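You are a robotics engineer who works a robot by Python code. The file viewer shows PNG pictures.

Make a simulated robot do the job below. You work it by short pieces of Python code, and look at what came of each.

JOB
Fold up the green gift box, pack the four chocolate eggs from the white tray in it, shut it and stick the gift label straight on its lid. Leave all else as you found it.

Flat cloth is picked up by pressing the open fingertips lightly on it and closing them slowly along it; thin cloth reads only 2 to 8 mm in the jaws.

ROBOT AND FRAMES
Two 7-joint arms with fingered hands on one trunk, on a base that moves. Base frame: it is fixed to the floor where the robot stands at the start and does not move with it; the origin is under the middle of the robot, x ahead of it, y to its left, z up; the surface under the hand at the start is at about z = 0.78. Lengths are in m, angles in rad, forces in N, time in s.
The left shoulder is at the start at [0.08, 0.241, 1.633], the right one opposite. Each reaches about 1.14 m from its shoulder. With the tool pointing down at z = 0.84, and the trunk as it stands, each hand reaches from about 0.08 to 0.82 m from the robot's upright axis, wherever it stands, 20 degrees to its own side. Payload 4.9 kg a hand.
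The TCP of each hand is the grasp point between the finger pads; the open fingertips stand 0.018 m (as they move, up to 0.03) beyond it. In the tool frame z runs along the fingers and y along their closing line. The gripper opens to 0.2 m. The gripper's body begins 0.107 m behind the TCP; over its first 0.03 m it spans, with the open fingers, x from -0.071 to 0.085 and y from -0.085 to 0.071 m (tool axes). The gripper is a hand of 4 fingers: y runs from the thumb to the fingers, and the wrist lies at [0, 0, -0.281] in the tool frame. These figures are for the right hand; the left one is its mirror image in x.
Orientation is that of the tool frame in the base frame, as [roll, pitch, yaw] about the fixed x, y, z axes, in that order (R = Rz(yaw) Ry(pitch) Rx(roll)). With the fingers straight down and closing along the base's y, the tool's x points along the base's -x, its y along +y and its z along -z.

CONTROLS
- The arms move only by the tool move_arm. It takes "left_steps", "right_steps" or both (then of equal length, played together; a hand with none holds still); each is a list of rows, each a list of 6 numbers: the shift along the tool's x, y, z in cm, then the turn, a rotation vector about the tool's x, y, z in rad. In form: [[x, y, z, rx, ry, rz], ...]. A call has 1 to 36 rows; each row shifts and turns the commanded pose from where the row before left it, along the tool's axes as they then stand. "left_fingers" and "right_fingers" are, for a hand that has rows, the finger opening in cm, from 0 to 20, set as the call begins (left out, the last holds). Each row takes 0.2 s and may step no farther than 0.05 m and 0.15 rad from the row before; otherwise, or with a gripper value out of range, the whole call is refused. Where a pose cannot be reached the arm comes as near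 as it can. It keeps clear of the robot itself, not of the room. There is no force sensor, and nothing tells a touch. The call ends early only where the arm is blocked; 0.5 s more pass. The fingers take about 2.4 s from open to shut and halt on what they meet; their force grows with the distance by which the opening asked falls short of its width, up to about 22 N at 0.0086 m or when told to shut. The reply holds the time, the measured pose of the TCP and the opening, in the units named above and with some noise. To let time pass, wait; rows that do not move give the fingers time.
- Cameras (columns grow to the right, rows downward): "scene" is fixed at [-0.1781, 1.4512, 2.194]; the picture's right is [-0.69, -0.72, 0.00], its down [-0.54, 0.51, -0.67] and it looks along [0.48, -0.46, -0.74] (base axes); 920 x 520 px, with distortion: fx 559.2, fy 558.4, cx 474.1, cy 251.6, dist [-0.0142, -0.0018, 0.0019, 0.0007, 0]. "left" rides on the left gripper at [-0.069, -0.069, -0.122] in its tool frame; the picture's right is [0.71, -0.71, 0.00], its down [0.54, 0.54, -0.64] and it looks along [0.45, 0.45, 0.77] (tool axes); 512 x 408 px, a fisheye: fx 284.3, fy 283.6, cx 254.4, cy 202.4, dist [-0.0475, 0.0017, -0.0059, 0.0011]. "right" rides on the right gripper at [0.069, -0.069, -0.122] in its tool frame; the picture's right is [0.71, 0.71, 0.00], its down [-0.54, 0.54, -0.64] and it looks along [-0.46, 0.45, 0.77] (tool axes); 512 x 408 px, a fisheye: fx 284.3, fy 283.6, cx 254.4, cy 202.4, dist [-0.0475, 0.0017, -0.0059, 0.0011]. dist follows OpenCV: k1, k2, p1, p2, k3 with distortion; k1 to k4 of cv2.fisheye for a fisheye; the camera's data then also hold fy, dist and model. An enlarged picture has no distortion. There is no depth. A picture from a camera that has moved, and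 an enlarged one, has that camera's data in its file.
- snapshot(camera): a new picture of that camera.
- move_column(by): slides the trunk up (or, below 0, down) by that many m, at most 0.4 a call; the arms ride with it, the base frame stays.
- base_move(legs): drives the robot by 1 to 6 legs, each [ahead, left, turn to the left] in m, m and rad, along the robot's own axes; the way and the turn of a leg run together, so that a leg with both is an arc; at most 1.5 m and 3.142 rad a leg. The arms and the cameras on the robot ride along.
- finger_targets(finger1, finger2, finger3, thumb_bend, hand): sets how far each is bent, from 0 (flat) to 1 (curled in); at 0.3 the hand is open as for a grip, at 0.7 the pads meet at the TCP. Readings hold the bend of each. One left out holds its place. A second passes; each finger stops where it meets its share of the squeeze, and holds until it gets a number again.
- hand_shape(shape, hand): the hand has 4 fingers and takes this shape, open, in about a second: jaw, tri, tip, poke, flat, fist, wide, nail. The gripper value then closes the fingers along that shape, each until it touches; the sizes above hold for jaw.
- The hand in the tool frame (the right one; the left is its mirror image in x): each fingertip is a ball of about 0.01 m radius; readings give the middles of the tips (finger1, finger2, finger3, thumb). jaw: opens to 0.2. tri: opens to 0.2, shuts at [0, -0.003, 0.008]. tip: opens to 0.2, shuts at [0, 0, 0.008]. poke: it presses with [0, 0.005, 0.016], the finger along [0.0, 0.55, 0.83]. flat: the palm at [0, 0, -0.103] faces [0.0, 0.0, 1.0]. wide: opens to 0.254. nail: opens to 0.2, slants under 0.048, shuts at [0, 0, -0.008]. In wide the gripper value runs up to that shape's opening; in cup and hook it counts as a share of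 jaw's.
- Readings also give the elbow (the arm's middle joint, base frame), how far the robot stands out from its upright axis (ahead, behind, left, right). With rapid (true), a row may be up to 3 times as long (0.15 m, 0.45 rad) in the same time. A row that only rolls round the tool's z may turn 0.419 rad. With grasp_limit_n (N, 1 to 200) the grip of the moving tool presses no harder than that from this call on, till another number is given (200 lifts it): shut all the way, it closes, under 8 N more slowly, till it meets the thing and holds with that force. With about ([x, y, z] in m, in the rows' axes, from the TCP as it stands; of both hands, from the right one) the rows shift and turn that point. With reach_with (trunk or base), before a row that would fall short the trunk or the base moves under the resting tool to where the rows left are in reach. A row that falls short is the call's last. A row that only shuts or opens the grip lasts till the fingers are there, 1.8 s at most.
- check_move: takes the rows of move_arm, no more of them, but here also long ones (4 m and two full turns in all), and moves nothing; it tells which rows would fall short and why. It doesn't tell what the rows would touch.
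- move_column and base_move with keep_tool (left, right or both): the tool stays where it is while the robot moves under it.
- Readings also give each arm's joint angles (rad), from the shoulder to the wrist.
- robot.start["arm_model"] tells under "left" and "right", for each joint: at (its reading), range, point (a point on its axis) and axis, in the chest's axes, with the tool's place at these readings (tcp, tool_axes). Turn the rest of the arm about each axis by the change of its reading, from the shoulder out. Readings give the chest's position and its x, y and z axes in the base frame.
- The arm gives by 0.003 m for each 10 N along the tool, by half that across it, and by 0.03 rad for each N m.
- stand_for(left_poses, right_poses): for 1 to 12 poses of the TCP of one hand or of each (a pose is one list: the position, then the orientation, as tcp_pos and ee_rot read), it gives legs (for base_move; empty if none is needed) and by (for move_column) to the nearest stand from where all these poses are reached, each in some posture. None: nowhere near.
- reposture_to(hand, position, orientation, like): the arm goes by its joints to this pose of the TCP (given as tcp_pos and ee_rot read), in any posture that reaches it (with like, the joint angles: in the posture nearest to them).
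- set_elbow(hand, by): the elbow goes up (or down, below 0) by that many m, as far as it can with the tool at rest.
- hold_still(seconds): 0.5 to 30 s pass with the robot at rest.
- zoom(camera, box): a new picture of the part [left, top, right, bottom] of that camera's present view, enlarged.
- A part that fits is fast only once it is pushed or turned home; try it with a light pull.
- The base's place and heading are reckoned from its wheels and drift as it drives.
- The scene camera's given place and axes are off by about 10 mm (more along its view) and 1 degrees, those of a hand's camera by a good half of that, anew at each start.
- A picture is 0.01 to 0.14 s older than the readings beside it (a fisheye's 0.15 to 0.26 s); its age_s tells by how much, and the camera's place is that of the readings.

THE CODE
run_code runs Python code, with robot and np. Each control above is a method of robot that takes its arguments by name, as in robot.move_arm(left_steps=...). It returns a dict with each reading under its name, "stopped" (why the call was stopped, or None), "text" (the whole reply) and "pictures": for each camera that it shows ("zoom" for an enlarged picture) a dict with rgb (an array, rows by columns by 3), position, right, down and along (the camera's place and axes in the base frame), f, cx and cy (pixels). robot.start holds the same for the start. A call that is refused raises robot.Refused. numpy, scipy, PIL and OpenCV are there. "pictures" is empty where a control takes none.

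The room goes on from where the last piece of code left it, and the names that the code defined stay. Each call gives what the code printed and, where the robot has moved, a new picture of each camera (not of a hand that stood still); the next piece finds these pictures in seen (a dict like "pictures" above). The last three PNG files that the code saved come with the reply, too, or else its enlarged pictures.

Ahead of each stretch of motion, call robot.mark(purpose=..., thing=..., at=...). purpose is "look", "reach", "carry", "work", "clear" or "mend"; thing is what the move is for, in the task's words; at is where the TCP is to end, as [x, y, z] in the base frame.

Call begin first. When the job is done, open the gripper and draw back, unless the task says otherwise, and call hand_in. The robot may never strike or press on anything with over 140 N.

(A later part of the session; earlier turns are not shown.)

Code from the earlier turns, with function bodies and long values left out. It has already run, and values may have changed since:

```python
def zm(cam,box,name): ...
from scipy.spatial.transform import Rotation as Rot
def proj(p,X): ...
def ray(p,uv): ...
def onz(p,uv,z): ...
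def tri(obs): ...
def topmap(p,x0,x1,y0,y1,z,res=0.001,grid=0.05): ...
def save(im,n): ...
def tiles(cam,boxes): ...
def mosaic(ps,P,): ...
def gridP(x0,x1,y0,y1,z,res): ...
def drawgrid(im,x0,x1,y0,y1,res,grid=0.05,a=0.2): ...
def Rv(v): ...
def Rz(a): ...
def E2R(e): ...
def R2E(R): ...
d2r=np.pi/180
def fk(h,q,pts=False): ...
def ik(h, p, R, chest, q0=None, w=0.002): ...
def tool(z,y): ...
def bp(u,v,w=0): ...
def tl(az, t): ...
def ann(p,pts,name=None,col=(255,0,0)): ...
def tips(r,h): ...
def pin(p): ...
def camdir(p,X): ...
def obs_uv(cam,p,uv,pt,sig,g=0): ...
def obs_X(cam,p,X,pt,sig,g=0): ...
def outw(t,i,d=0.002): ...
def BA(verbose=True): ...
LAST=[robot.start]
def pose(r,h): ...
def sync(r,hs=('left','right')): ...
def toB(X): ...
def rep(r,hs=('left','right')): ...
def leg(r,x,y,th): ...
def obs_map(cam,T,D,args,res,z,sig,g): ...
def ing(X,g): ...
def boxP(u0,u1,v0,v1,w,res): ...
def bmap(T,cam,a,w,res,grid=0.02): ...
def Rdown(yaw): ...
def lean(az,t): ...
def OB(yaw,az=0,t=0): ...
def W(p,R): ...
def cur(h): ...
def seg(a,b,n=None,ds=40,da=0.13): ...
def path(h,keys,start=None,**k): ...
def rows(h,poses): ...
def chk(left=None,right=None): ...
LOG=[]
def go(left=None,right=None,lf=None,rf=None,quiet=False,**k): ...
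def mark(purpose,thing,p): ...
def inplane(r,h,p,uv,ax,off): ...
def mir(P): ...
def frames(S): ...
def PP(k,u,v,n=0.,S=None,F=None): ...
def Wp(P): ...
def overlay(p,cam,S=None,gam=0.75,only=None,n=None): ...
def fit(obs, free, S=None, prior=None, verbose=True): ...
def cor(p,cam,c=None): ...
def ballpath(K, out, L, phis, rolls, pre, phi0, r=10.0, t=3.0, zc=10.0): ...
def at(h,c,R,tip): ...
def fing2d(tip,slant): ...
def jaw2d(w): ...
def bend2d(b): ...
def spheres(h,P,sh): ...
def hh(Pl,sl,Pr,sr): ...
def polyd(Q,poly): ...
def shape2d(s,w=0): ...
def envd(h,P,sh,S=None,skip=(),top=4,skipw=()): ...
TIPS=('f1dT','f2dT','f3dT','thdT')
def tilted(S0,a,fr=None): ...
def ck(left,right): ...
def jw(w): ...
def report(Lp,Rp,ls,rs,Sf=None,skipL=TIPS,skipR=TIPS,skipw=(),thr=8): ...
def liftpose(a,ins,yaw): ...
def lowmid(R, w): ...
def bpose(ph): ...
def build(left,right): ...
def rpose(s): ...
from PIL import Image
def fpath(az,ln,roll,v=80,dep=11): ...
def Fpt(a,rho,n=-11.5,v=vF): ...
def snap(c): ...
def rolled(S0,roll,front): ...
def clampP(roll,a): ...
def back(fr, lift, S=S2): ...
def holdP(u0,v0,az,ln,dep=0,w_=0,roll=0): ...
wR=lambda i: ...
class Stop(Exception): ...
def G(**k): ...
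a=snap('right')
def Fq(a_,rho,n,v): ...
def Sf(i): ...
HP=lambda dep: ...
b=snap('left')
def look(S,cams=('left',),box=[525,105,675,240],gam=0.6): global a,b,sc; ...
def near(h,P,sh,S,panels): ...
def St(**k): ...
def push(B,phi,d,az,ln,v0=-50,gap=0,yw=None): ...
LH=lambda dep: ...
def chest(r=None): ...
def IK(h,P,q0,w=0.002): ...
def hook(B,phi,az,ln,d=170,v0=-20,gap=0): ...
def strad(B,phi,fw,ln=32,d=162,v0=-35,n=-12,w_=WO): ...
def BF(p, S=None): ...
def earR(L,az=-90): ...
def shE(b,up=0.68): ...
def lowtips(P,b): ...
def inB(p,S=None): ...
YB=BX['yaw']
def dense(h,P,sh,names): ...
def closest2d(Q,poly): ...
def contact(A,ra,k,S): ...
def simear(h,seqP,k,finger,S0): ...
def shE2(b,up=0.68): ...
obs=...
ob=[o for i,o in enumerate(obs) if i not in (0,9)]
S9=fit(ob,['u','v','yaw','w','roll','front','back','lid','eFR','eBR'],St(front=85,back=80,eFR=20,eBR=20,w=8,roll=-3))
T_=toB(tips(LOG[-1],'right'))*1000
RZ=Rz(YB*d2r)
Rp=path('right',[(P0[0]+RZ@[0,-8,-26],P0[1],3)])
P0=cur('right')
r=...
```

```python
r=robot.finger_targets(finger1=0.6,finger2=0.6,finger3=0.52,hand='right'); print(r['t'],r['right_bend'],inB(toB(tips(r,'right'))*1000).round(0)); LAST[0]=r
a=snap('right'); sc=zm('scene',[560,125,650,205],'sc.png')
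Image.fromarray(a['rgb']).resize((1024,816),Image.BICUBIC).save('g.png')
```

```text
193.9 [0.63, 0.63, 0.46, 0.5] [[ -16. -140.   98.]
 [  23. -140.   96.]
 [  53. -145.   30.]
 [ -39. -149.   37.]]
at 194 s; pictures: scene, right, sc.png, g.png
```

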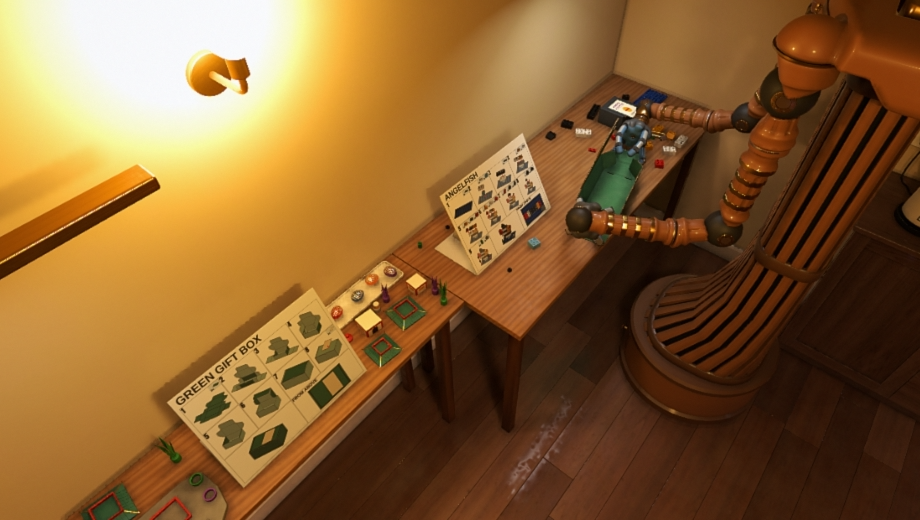

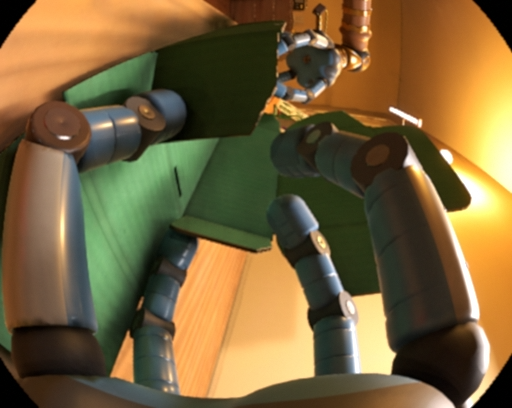

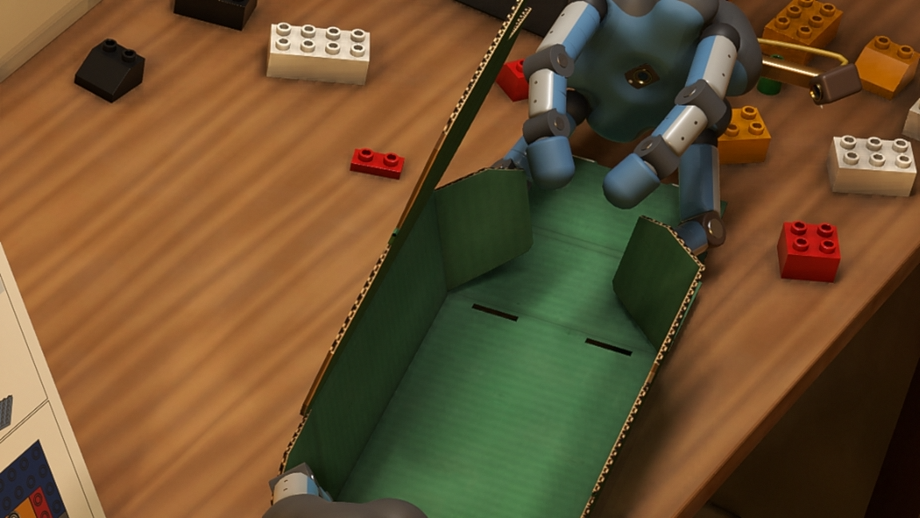

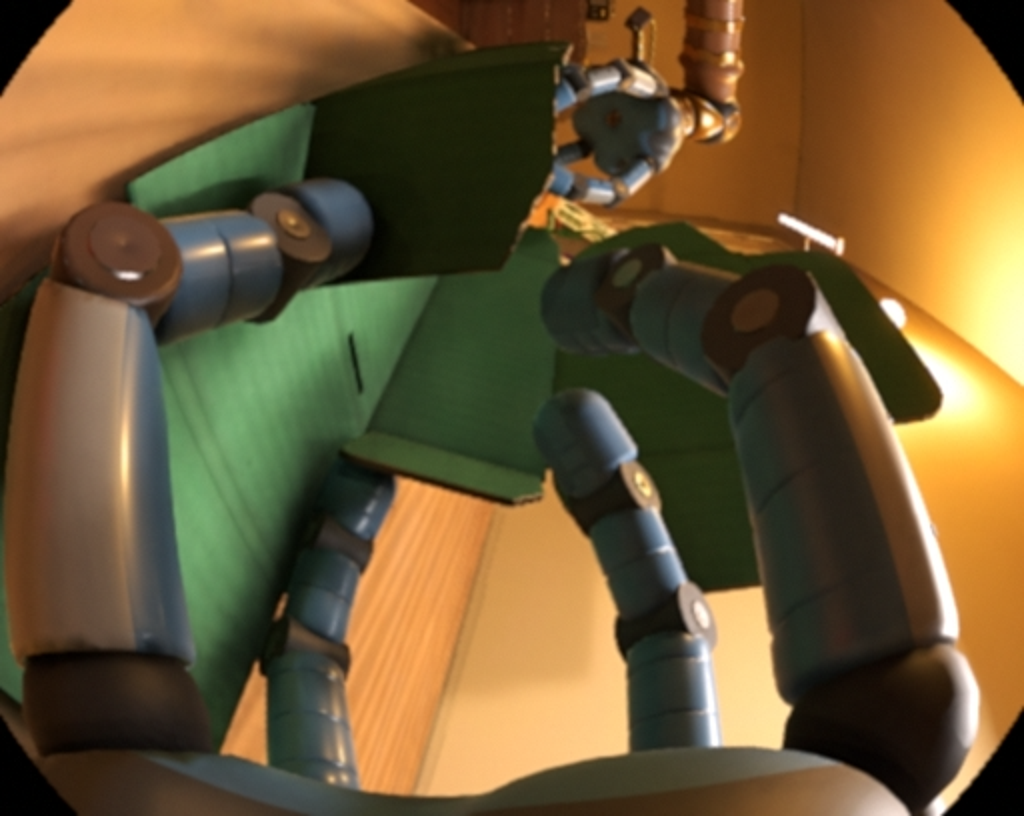

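```python
r=LAST[0]; P0=cur('right'); ft=np.array(r['right_fingertips'])*1000; M_=(ft[2]+ft[3])/2
m0=P0[0]+P0[1]@M_; Rn=RZ@Rv([0,-6*d2r,0])@RZ.T@P0[1]
Rp=path('right',[at('right',m0+RZ@[-4,8,2],Rv(Rot.from_matrix(Rn@P0[1].T).as_rotvec()*0.7)@P0[1],M_)+(2,),at('right',m0+RZ@[-6,38,0],Rn,M_)+(6,)])
shn=[bend2d(0.6),bend2d(0.6),bend2d(0.46),bend2d(0.5)]
print(envd('right',Rp[-1],shn,St(front=85,back=74,lid=32,eFR=115,eBR=110),(),6))
r=G(right=Rp); rep(r,['left']); print(inB(toB(tips(r,'right'))*1000).round(0))
look(St(front=85,back=72,lid=32,eFR=115,eBR=110),('right','left'),box=[560,125,650,205])
```

```text
[(-4.6, 'f3dT', 'eBR'), (-4.6, 'thdT', 'eFR'), (9.7, 'thd', 'front'), (9.9, 'thm', 'oR'), (12.9, 'thm', 'table'), (13.9, 'f3d', 'back')]
t 196.0 stopped None base [0.1674, -0.1553, 0.238] chest z 1.4744
  right tcpB [ -41.9 -107.2   77.4] err [ 1.1 -2.6 -1.3] [-8. -2. -4.] w 0.0555 fingers [0.61, 0.61, 0.47, 0.49]
    tipsB [[-68.0, -99.1, 97.2], [-22.3, -93.5, 100.8], [6.1, -94.6, 32.8], [-81.9, -110.7, 29.8]] q [0.909, 0.136, -0.773, 1.236, 1.454, -1.805, -1.15]
t 196.0 stopped None base [0.1674, -0.1553, 0.238] chest z 1.4744
  left tcpB [-71.1 221.6  43.5] err [2.6 0.5 5.5] [ 6. -3. -2.] w 0.0689 wide [0.56, 0.56, 0.56, 0.56]
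    tipsB [[-98.9, 190.2, 61.1], [-37.3, 198.9, 61.0], [-41.6, 240.8, 14.9], [-104.5, 232.9, 14.9]] q [-0.002, -0.063, 0.475, 1.693, 0.845, -1.864, -0.974]
[[ -30. -102.   97.]
 [  16. -103.  101.]
 [  44. -108.   33.]
 [ -46. -112.   30.]]
at 196 s; pictures: scene, right, o1.png, o3.png, o2.png
```

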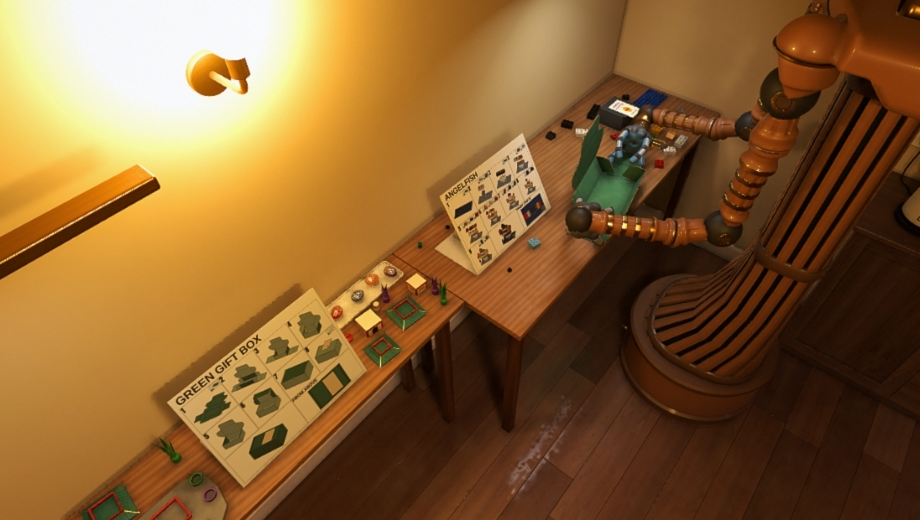

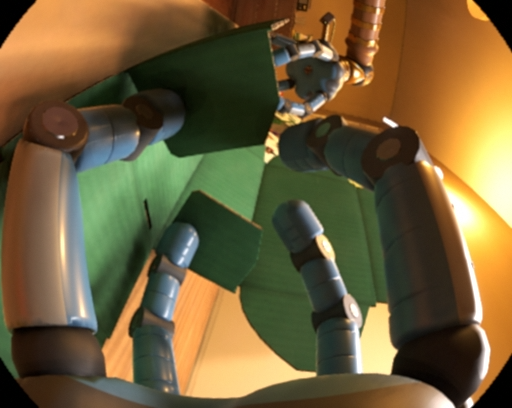

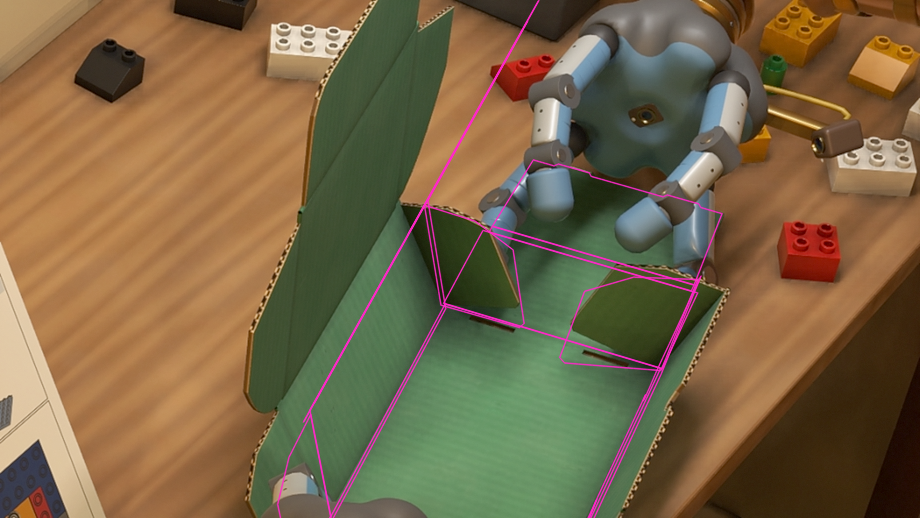

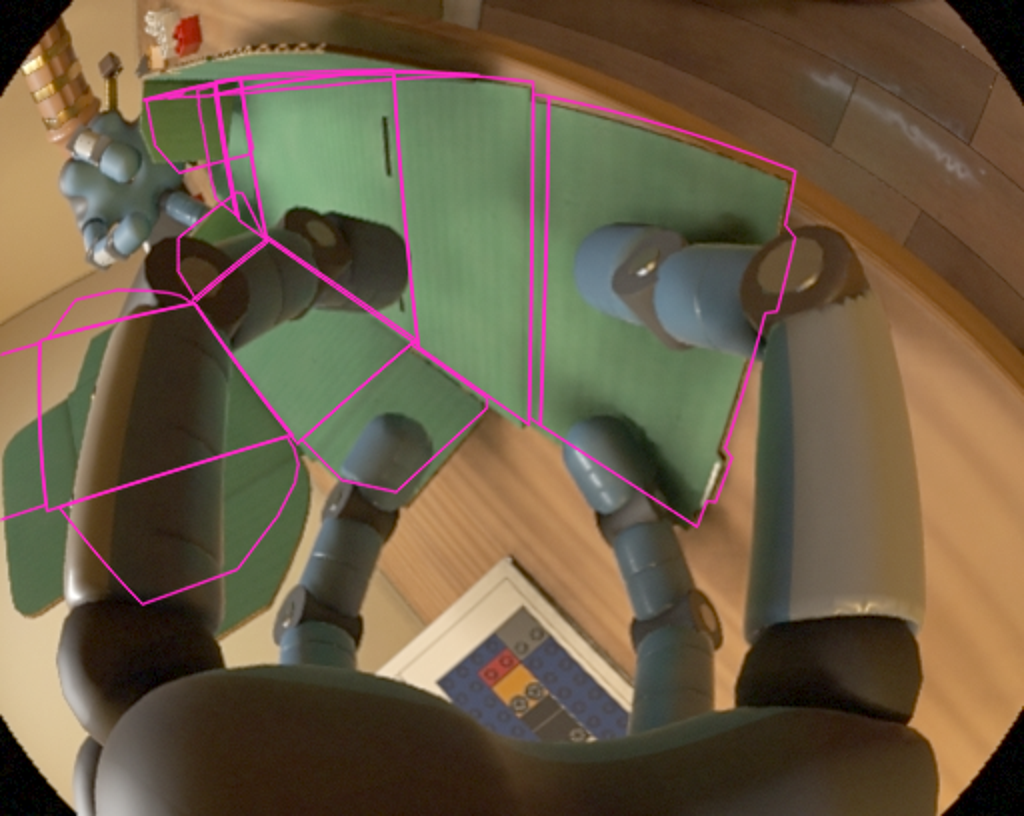

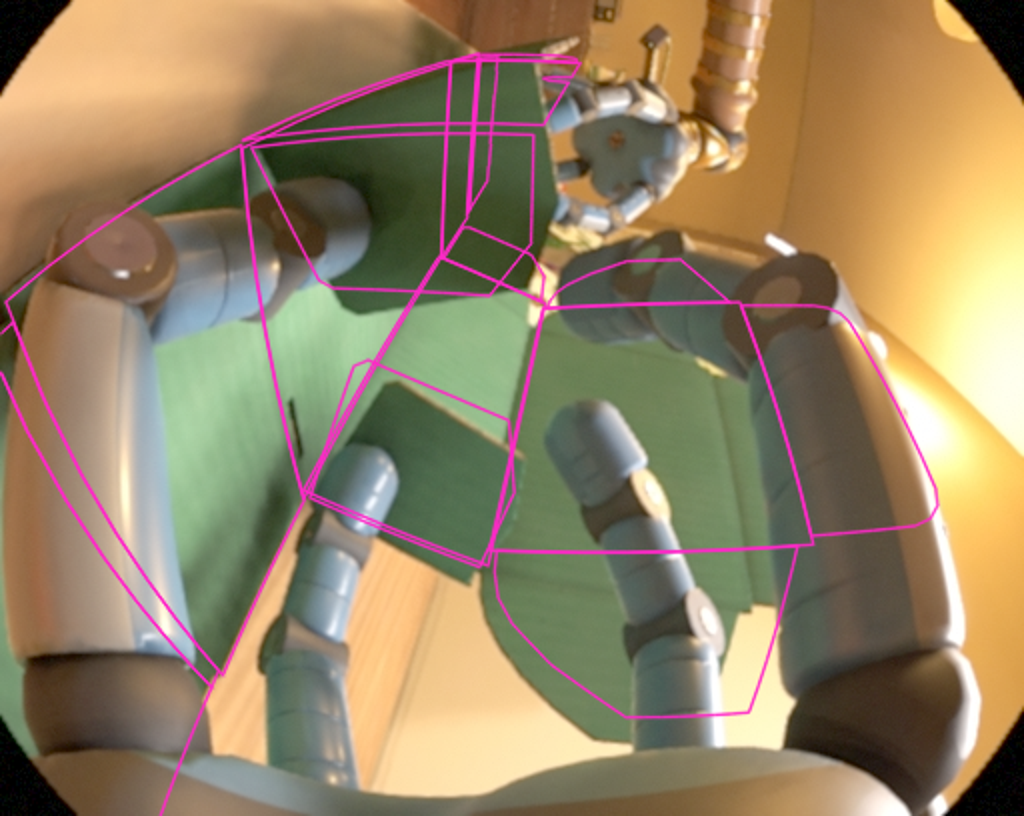

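```python
P0=cur('right')
Pin=(P0[0]+RZ@[1,19,4],P0[1])
mark('work','right ears of the gift box',Pin[0])
r=G(right=path('right',[Pin+(3,)])+[Pin]*5); print(inB(toB(tips(r,'right'))*1000).round(0))
sc=zm('scene',[560,125,650,205],'sc0.png'); Image.fromarray(overlay(sc,'scene',St(front=68,back=56,lid=32,eFR=133,eBR=133))).save('sc0.png')
Rp=path('right',[(Pin[0]+RZ@[0,-62,4],P0[1],5),(Pin[0]+RZ@[0,-82,45],earR(72),3)])
mark('clear','right ears of the gift box',Rp[-1][0])
r=G(right=Rp)
look(St(front=70,back=58,lid=32,eFR=70,eBR=70),('right',),box=[560,125,650,205])
```

```text
t 197.9 stopped None base [0.1674, -0.1552, 0.238] chest z 1.4744
  right tcpB [-45.2 -86.2  81.2] err [-0.6 -0.5 -1.5] [-4. -0. -3.] w 0.0517 fingers [0.6, 0.6, 0.5, 0.51]
    tipsB [[-73.1, -78.6, 101.2], [-24.0, -72.0, 106.6], [-2.4, -76.4, 40.3], [-81.4, -89.1, 37.3]] q [0.892, 0.113, -0.777, 1.265, 1.452, -1.782, -1.131]
[[-32. -81. 101.]
 [ 17. -81. 107.]
 [ 38. -89.  40.]
 [-42. -90.  37.]]
t 200.0 stopped None base [0.1674, -0.1552, 0.238] chest z 1.474
  right tcpB [ -34.7 -166.4  128.1] err [-1.2  0.5  0.4] [-5. -4. -3.] w 0.0542 fingers [0.6, 0.6, 0.5, 0.5]
    tipsB [[-61.4, -154.9, 147.8], [-12.1, -148.1, 149.4], [5.5, -163.1, 84.5], [-75.3, -178.1, 85.4]] q [1.019, 0.147, -0.777, 1.468, 1.332, -1.925, -0.911]
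at 200 s; pictures: scene, right, sc.png, o1.png, o2.png
```

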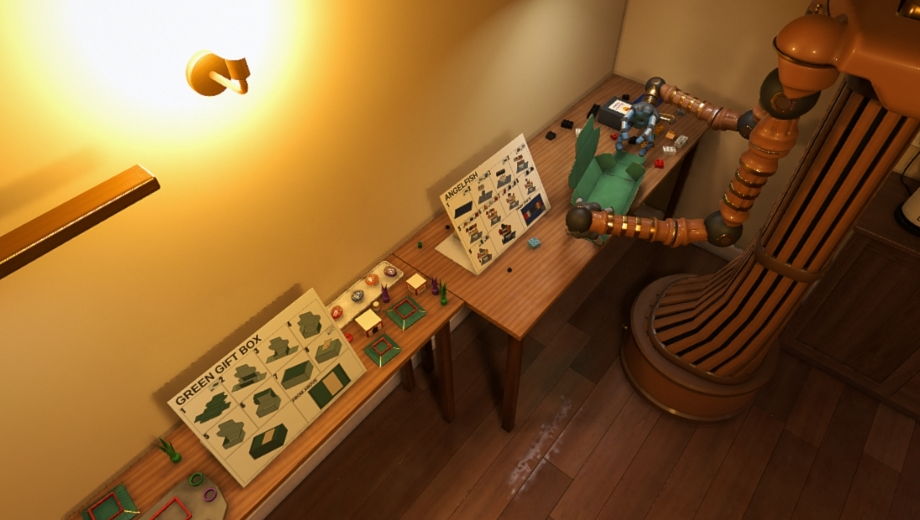

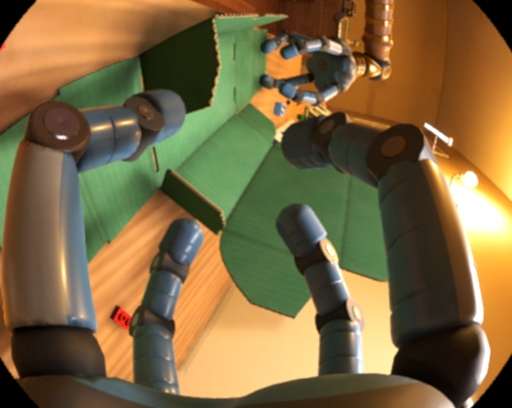

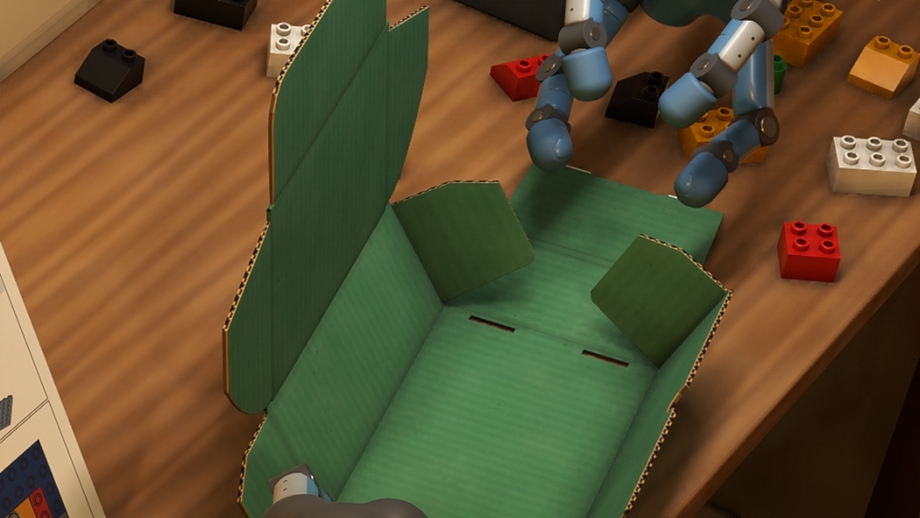

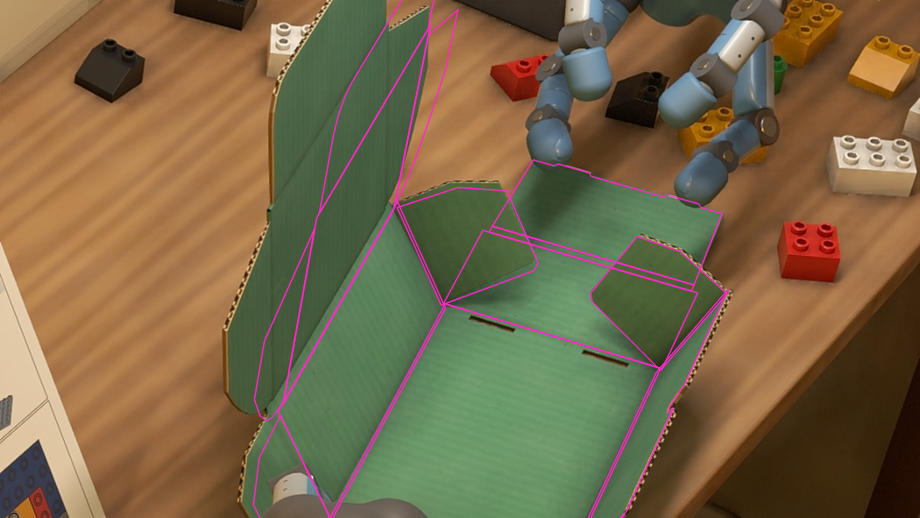

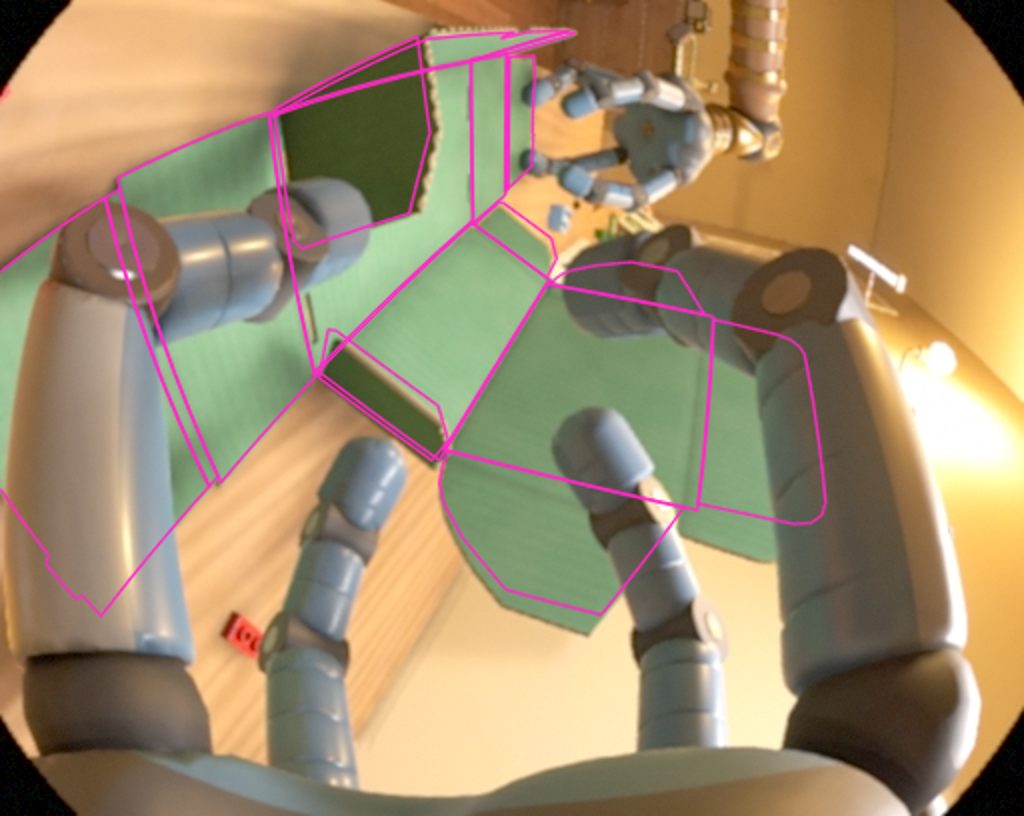

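```python
obs=[('right',a,(590/2,634/2),'dR',(243,-166.5,0)),('right',a,(502/2,606/2),'dR',(202,-166.5,0)),('right',a,(312/2,318/2),'base',(35,-102,1.5)),('scene',sc,(492,324),'base',(35,-102,1.5)),('scene',sc,(605,358),'base',(-35,-102,1.5)),
('scene',sc,(499,182),'eBR',(126,-167,0)),('scene',sc,(642,236),'eFR',(-126,-167,0)),('scene',sc,(730,291),'front',(-143.5,-105,0)),('scene',sc,(390,203),'back',(144.5,-105,0)),('scene',sc,(428,8),'dR',(243,-166.5,0)),('right',a,(418/2,211/2),'eFR',(-126,-167,0)),('right',a,(574/2,33/2),'eFL',(-126,167,0))]
BX=fit(obs,['u','v','yaw','front','back','lid','eFR','eBR'],St(front=68,back=52,eFR=68,eBR=68)); YB=BX['yaw']; RZ=Rz(YB*d2r)
for az,ln,u0,v0 in ((-110,18,0,-35),(-110,24,2,-30),(-125,24,6,-35),(-100,28,0,-25)):
    P=holdP(u0,v0,az,ln,3); print(az,ln,u0,v0,[e for e in envd('right',P,jw(0),BX,TIPS,8) if e[2] not in ('base','table')][:3],near('right',P,jw(0),St(back=75,front=88),['lid','dR','front','eFR','eBR','tuck'])[:3],IK('right',P,[1,0.15,-0.78,1.5,1.3,-1.9,-0.9])[:3])
```

```text
{'u': -51.8, 'v': 6.5, 'yaw': 7.8, 'front': 69.2, 'back': 55.8, 'lid': 26.2, 'eFR': 70.7, 'eBR': 63.2} res [1.3 2.3 1.8 0.3 0.2 0.4 1.7 0.6 0.2 1.7 1.5 7.9]
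-110 18 0 -35 [(23.0, 'thp', 'front'), (25.5, 'thp', 'eFR'), (31.5, 'f3p', 'eBR')] (1.4, 'thp', 'front') (array([ 0.74, -0.07, -1.03,  1.8 ,  0.22, -1.61, -0.25]), np.float64(0.0), np.float64(0.0))
-110 24 2 -30 [(19.2, 'thp', 'eFR'), (21.7, 'thp', 'front'), (28.1, 'f3p', 'eBR')] (-0.7, 'thp', 'front') (array([ 0.77, -0.12, -0.98,  1.8 ,  0.29, -1.56, -0.34]), np.float64(0.0), np.float64(0.0))
-125 24 6 -35 [(17.6, 'thp', 'front'), (17.7, 'palm', 'eFR'), (30.5, 'f3p', 'eBR')] (-6.9, 'thp', 'front') (array([ 0.81, -0.21, -0.97,  1.85,  0.17, -1.48, -0.17]), np.float64(0.0), np.float64(0.0))
-100 28 0 -25 [(9.6, 'thp', 'eFR'), (22.2, 'f3p', 'eBR'), (24.2, 'thp', 'front')] (4.6, 'thp', 'front') (array([ 0.78, -0.07, -0.98,  1.76,  0.42, -1.6 , -0.51]), np.float64(0.0), np.float64(0.0))
at 200 s; pictures: none, as the robot has not moved
```

```python
HP=lambda dep: holdP(2,-38,-100,20,dep); Ph=HP(5.5); Rh=Ph[1]
Rp=path('right',[(BF((-2,-150,165)),earR(58),3),(BF((-2,-85,150)),OB(40+YB,-96+YB,36),3),(HP(-62)[0],Rh,3)])
report(None,Rp,jw(70),lambda i:jw(max(0,100-16*i)),skipR=(),thr=10)
Rp2=path('right',[(HP(-10)[0],Rh,3),(Ph[0],Rh,3)],start=Rp[-1])
t=ck(None,Rp+Rp2); print(t)
# left ear pose study
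def earL(L): return RZ@OB(-45,90,L)
tw=jw(254)[0][-1]; print(tw)
for L,u0,v0 in ((80,7,160),(80,5,158),(86,6,157)):
    R=earL(L); M_=lowmid(R,254); P=at('left',BF((u0,v0,16)),R,M_)
    print(L,u0,v0,inB(P[0]).round(0),envd('left',P,jw(254),BX,(),6))
    seqP=[(P,jw(w_)) for w_ in (254,240,225,200)]+[((P[0]+[0,0,-18],R),jw(w_)) for w_ in (200,175,150)]+[((P[0]+RZ@[-4,0,-34],R),jw(w_)) for w_ in (150,105)]
    print('  F',simear('left',seqP,'eFL','th',BX)); print('  B',simear('left',seqP,'eBL','f3',BX))
```

```text
rows 9
every row is in reach
[137.  -9.]
80 7 160 [  7. 134. 110.] [(1.4, 'thd', 'eFL'), (5.5, 'f3dT', 'table'), (6.9, 'f3d', 'eBL'), (14.5, 'thd', 'oL'), (19.4, 'thd', 'sL'), (19.8, 'thm', 'iL')]
  F [(0, 1, 9, 24, 62), (5, 0, 12, 27, 62), (12, 0, 0, 28, 52), (31, 0, 0, 29, 33), (31, 6, 0, 13, 30), (39, 0, 0, 18, 33), (54, 0, 0, 23, 37), (54, 6, 0, 9, 29), (65, 0, 0, 18, 43)]
  B [(0, 7, 16, 35, 62), (1, 1, 14, 36, 62), (8, 1, 0, 37, 62), (23, 0, 0, 35, 32), (23, 9, 0, 20, 28), (28, 0, 0, 22, 31), (47, 0, 0, 24, 33), (47, 4, 0, 9, 29), (64, 0, 0, 13, 41)]
80 5 158 [  5. 132. 110.] [(3.0, 'thd', 'eFL'), (5.1, 'f3d', 'eBL'), (5.5, 'f3dT', 'table'), (16.1, 'thd', 'oL'), (21.0, 'thm', 'sL'), (21.6, 'thm', 'iL')]
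  F [(0, 3, 13, 25, 62), (4, 0, 4, 28, 62), (10, 0, 0, 28, 50), (30, 0, 0, 30, 30), (30, 6, 0, 13, 27), (39, 0, 0, 18, 30), (55, 0, 0, 23, 34), (55, 6, 0, 10, 26), (67, 0, 0, 19, 40)]
  B [(0, 5, 11, 34, 62), (3, 1, 4, 35, 62), (9, 0, 6, 36, 62), (27, 0, 0, 34, 30), (27, 9, 0, 19, 26), (32, 0, 0, 21, 29), (51, 0, 0, 23, 32), (51, 4, 0, 8, 28), (68, 0, 0, 12, 41)]
86 6 157 [  6. 141. 112.] [(2.4, 'thd', 'eFL'), (5.5, 'f3dT', 'table'), (6.5, 'f3d', 'eBL'), (14.7, 'thd', 'oL'), (18.3, 'thm', 'sL'), (18.5, 'thm', 'iL')]
  F [(0, 2, 11, 23, 62), (4, 0, 3, 26, 62), (11, 0, 0, 28, 50), (31, 0, 0, 32, 32), (31, 5, 0, 15, 28), (39, 0, 0, 20, 32), (53, 0, 0, 25, 37), (53, 6, 0, 11, 30), (62, 0, 0, 21, 44)]
  B [(0, 6, 8, 33, 62), (1, 0, 5, 34, 62), (8, 0, 0, 36, 60), (27, 0, 0, 36, 31), (27, 9, 0, 21, 27), (31, 0, 0, 23, 31), (48, 0, 0, 26, 35), (48, 4, 0, 10, 31), (63, 0, 0, 14, 45)]
at 200 s; pictures: scene
```

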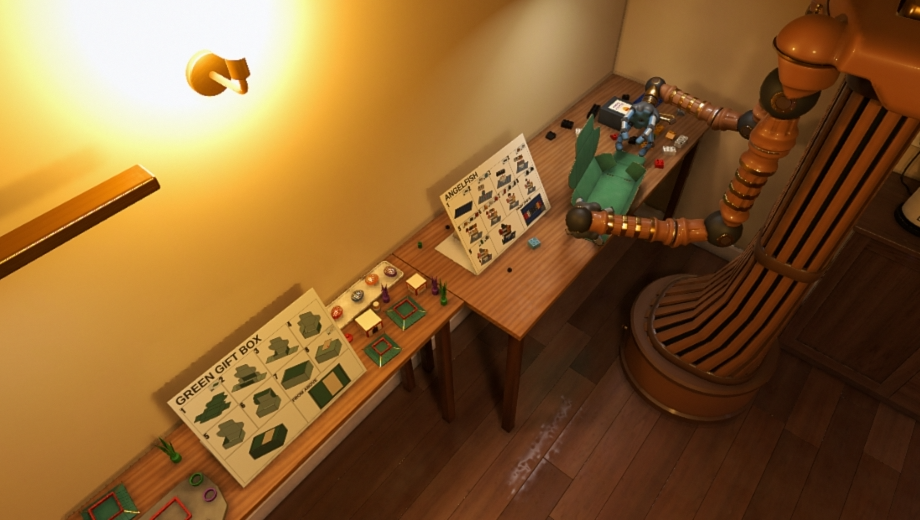

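```python
mark('reach','floor of the gift box (to hold it down)',Ph[0])
r=G(right=Rp,rf=0)
if r['right_grip_width']<0.004:
    RL=earL(82); ML=lowmid(RL,254); PL=at('left',BF((4.5,161,16)),RL,ML)
    r=G(right=Rp2)
    L0=cur('left')
    Lp=path('left',[(L0[0]+[0,0,22],L0[1],1),(BF((0,205,105)),earL(62),2),(PL[0]+RZ@[0,25,14],RL,4)])
    report(Lp,None,lambda i: jw(min(254,70+60*(i+1))),jw(0),skipL=(),thr=8); report(Lp,None,jw(254),jw(0),skipL=(),thr=8)
    print(ck(Lp+[PL],None))
```

```text
t 202.3 stopped None base [0.1674, -0.1553, 0.238] chest z 1.474
  right tcpB [-44.1 -27.4  83.2] err [ 0.3 -0.5 -2.7] [-5. -1. -0.] w 0.0114 wide [0.69, 0.69, 0.66, 0.66]
    tipsB [[-52.1, -20.1, 75.3], [-36.4, -18.8, 76.4], [-30.4, -38.1, 71.5], [-59.0, -37.7, 70.8]] q [0.717, 0.016, -1.042, 1.908, 0.34, -1.772, -0.321]
at 202 s; pictures: scene, right
```

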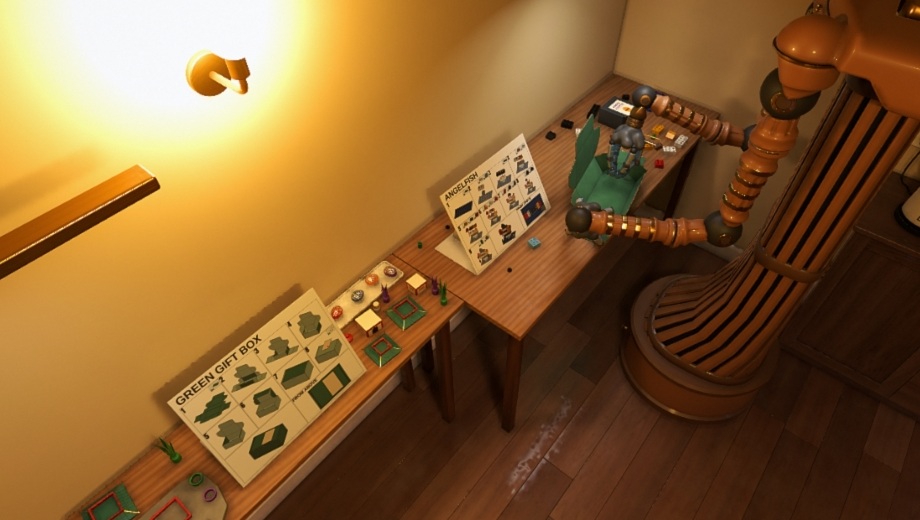

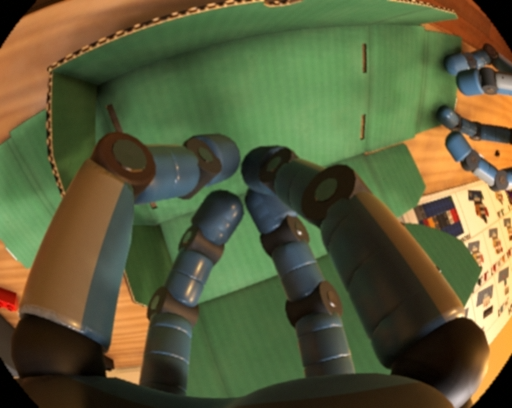

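```python
RL=earL(82); ML=lowmid(RL,254); PL=at('left',BF((4.5,161,16)),RL,ML)
L0=cur('left')
Lp=[L0]*5+path('left',[(L0[0]+[0,0,25],L0[1],1),(BF((3,205,112)),earL(63),2)])
LpB=path('left',[(BF((4,185,126)),earL(74),2),(PL[0]+RZ@[0,22,10],RL,2)],start=Lp[-1])
report([Lp[-1]]+LpB,None,jw(254),jw(0),skipL=(),thr=12)
t=ck(Lp+LpB+[PL],Rp2); print(t)
if t.startswith('every'):
    r=G(left=Lp,right=Rp2)
    mark('reach','left ears of the gift box',PL[0])
    r=G(left=LpB,lf=25.4); print(r['left_fingertips'])
    look(BX,('left',))
```

```text
4 [('L', 10.5, 'f3dT', 'eBL'), ('L', 10.7, 'thdT', 'eFL')]
rows 5
every row is in reach
t 205.4 stopped None base [0.1674, -0.1553, 0.238] chest z 1.4745
  left tcpB [-77.  207.4 110.2] err [-0.3 -2.6 -1.8] [-2. -1.  1.] w 0.07 wide [0.56, 0.56, 0.56, 0.56]
    tipsB [[-105.4, 181.5, 134.6], [-43.8, 190.3, 134.2], [-47.2, 219.0, 78.1], [-109.6, 210.1, 78.6]] q [0.044, -0.052, 0.497, 1.695, 1.119, -1.969, -0.906]
  right tcpB [-44.5 -27.2  26.1] err [-0.1 -0.3  7.7] [-7.  2. -1.] w 0.0 wide [0.7, 0.69, 0.7, 0.7]
    tipsB [[-49.3, -18.0, 19.4], [-36.8, -18.6, 19.3], [-38.1, -30.0, 15.4], [-51.3, -30.8, 16.2]] q [0.712, -0.021, -1.011, 1.787, 0.305, -1.653, -0.4]
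t 206.7 stopped None base [0.1674, -0.1553, 0.238] chest z 1.4745
  left tcpB [-68.3 165.7 119.7] err [ 0.9 -0.5 -1. ] [-2.  1.  2.] w 0.1629 wide [0.36, 0.36, 0.36, 0.38]
    tipsB [[-132.6, 138.0, 185.7], [2.4, 156.9, 185.9], [-0.8, 176.2, 51.6], [-136.3, 157.9, 51.3]] q [0.042, -0.037, 0.473, 1.489, 1.395, -1.93, -0.963]
[[-0.0958, 0.0002, 0.0093], [0.0003, 0.0968, 0.0092], [0.0961, 0.0006, 0.0083], [-0.0002, -0.0965, 0.0078]]
at 207 s; pictures: scene, right, left, sc.png, o1.png, o3.png
```

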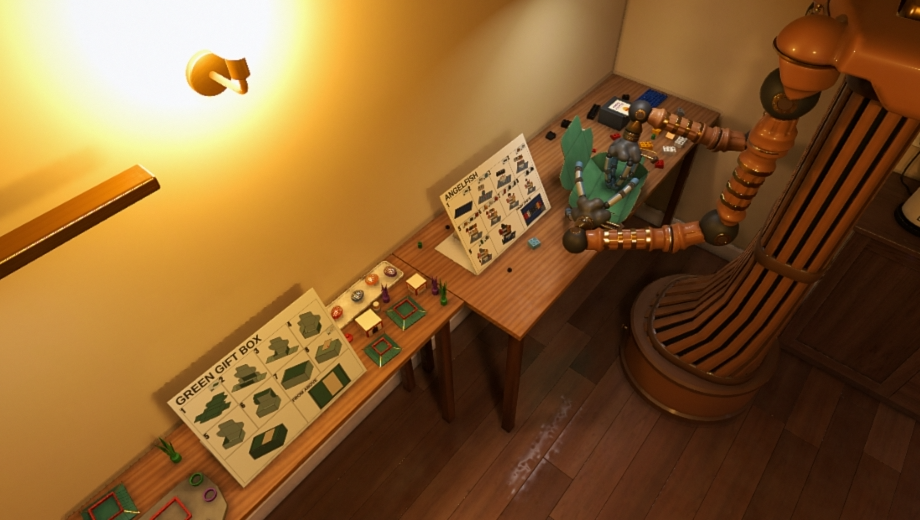

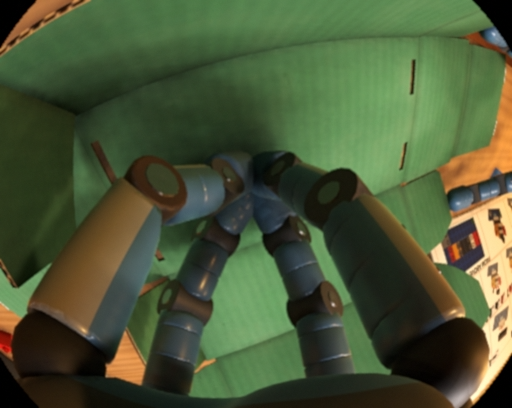

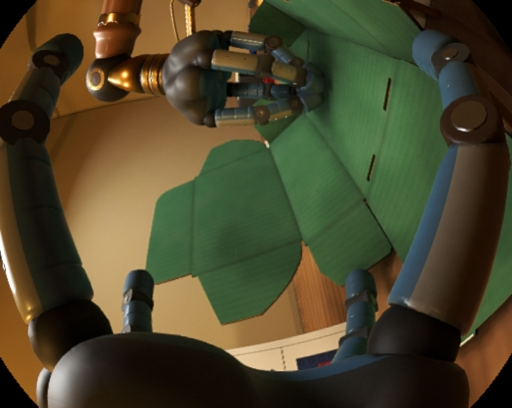

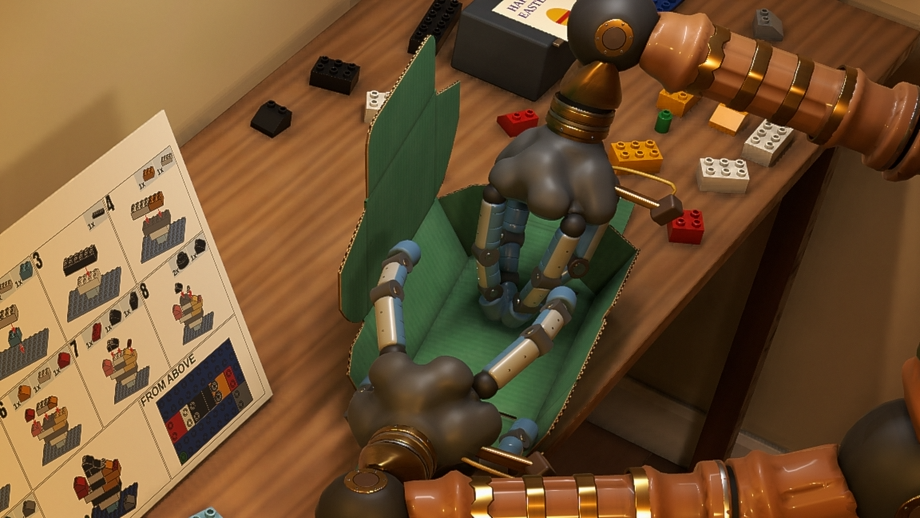

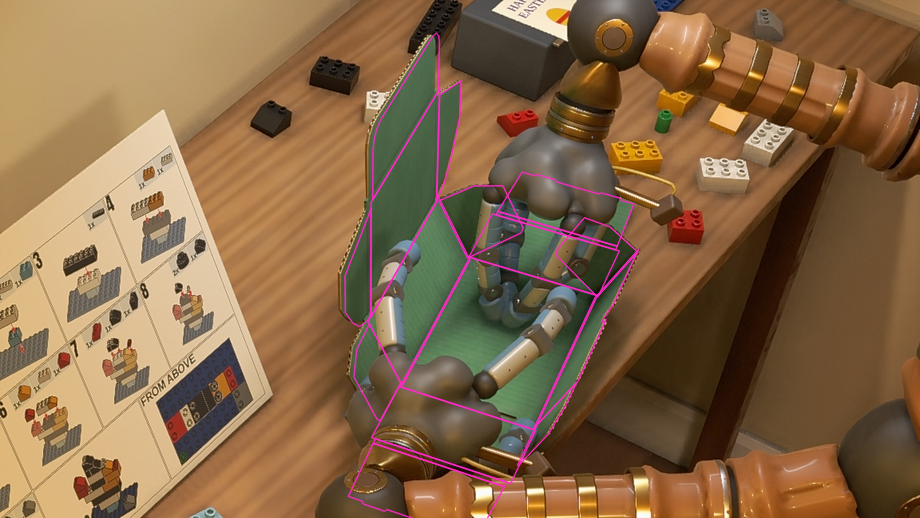

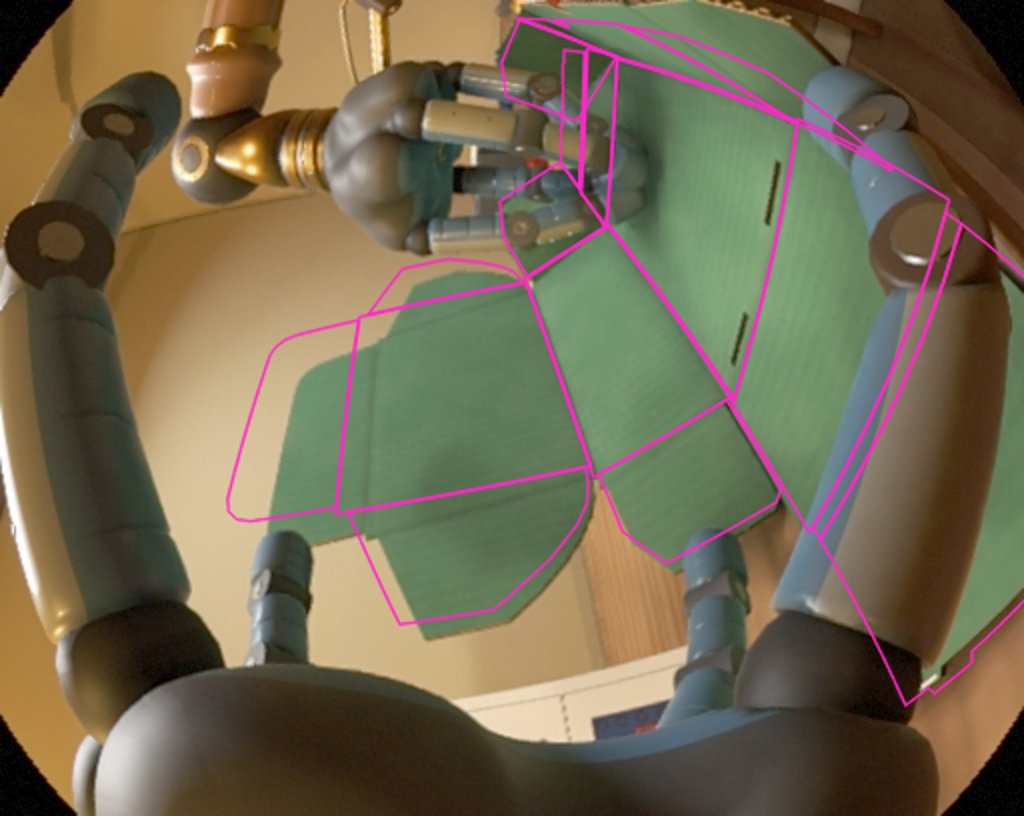

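```python
L0=cur('left')
r=G(left=path('left',[(L0[0]+RZ@[0,16,0],RL,1)])*5); print(r['left_fingertips']); print(inB(toB(tips(r,'left'))*1000).round(0))
look(BX,('left','right'))
```

```text
t 208.8 stopped None base [0.1674, -0.1553, 0.238] chest z 1.4745
  left tcpB [-71.3 182.4 120.8] err [0.1 0.2 0.1] [ 2. -0.  0.] w 0.252 wide [0.13, 0.13, 0.1, 0.0]
    tipsB [[-164.9, 164.0, 216.1], [23.4, 189.7, 216.4], [23.4, 218.2, 24.6], [-170.7, 194.4, 26.5]] q [0.061, -0.023, 0.494, 1.478, 1.379, -1.969, -0.97]
[[-0.1346, 0.0, -0.0081], [-0.0004, 0.1345, -0.0078], [0.1394, 0.0001, -0.0088], [0.0, -0.137, -0.012]]
[[-91. 171. 216.]
 [ 99. 171. 216.]
 [103. 199.  25.]
 [-92. 202.  27.]]
at 209 s; pictures: scene, left, o1.png, o3.png, o2.png
```

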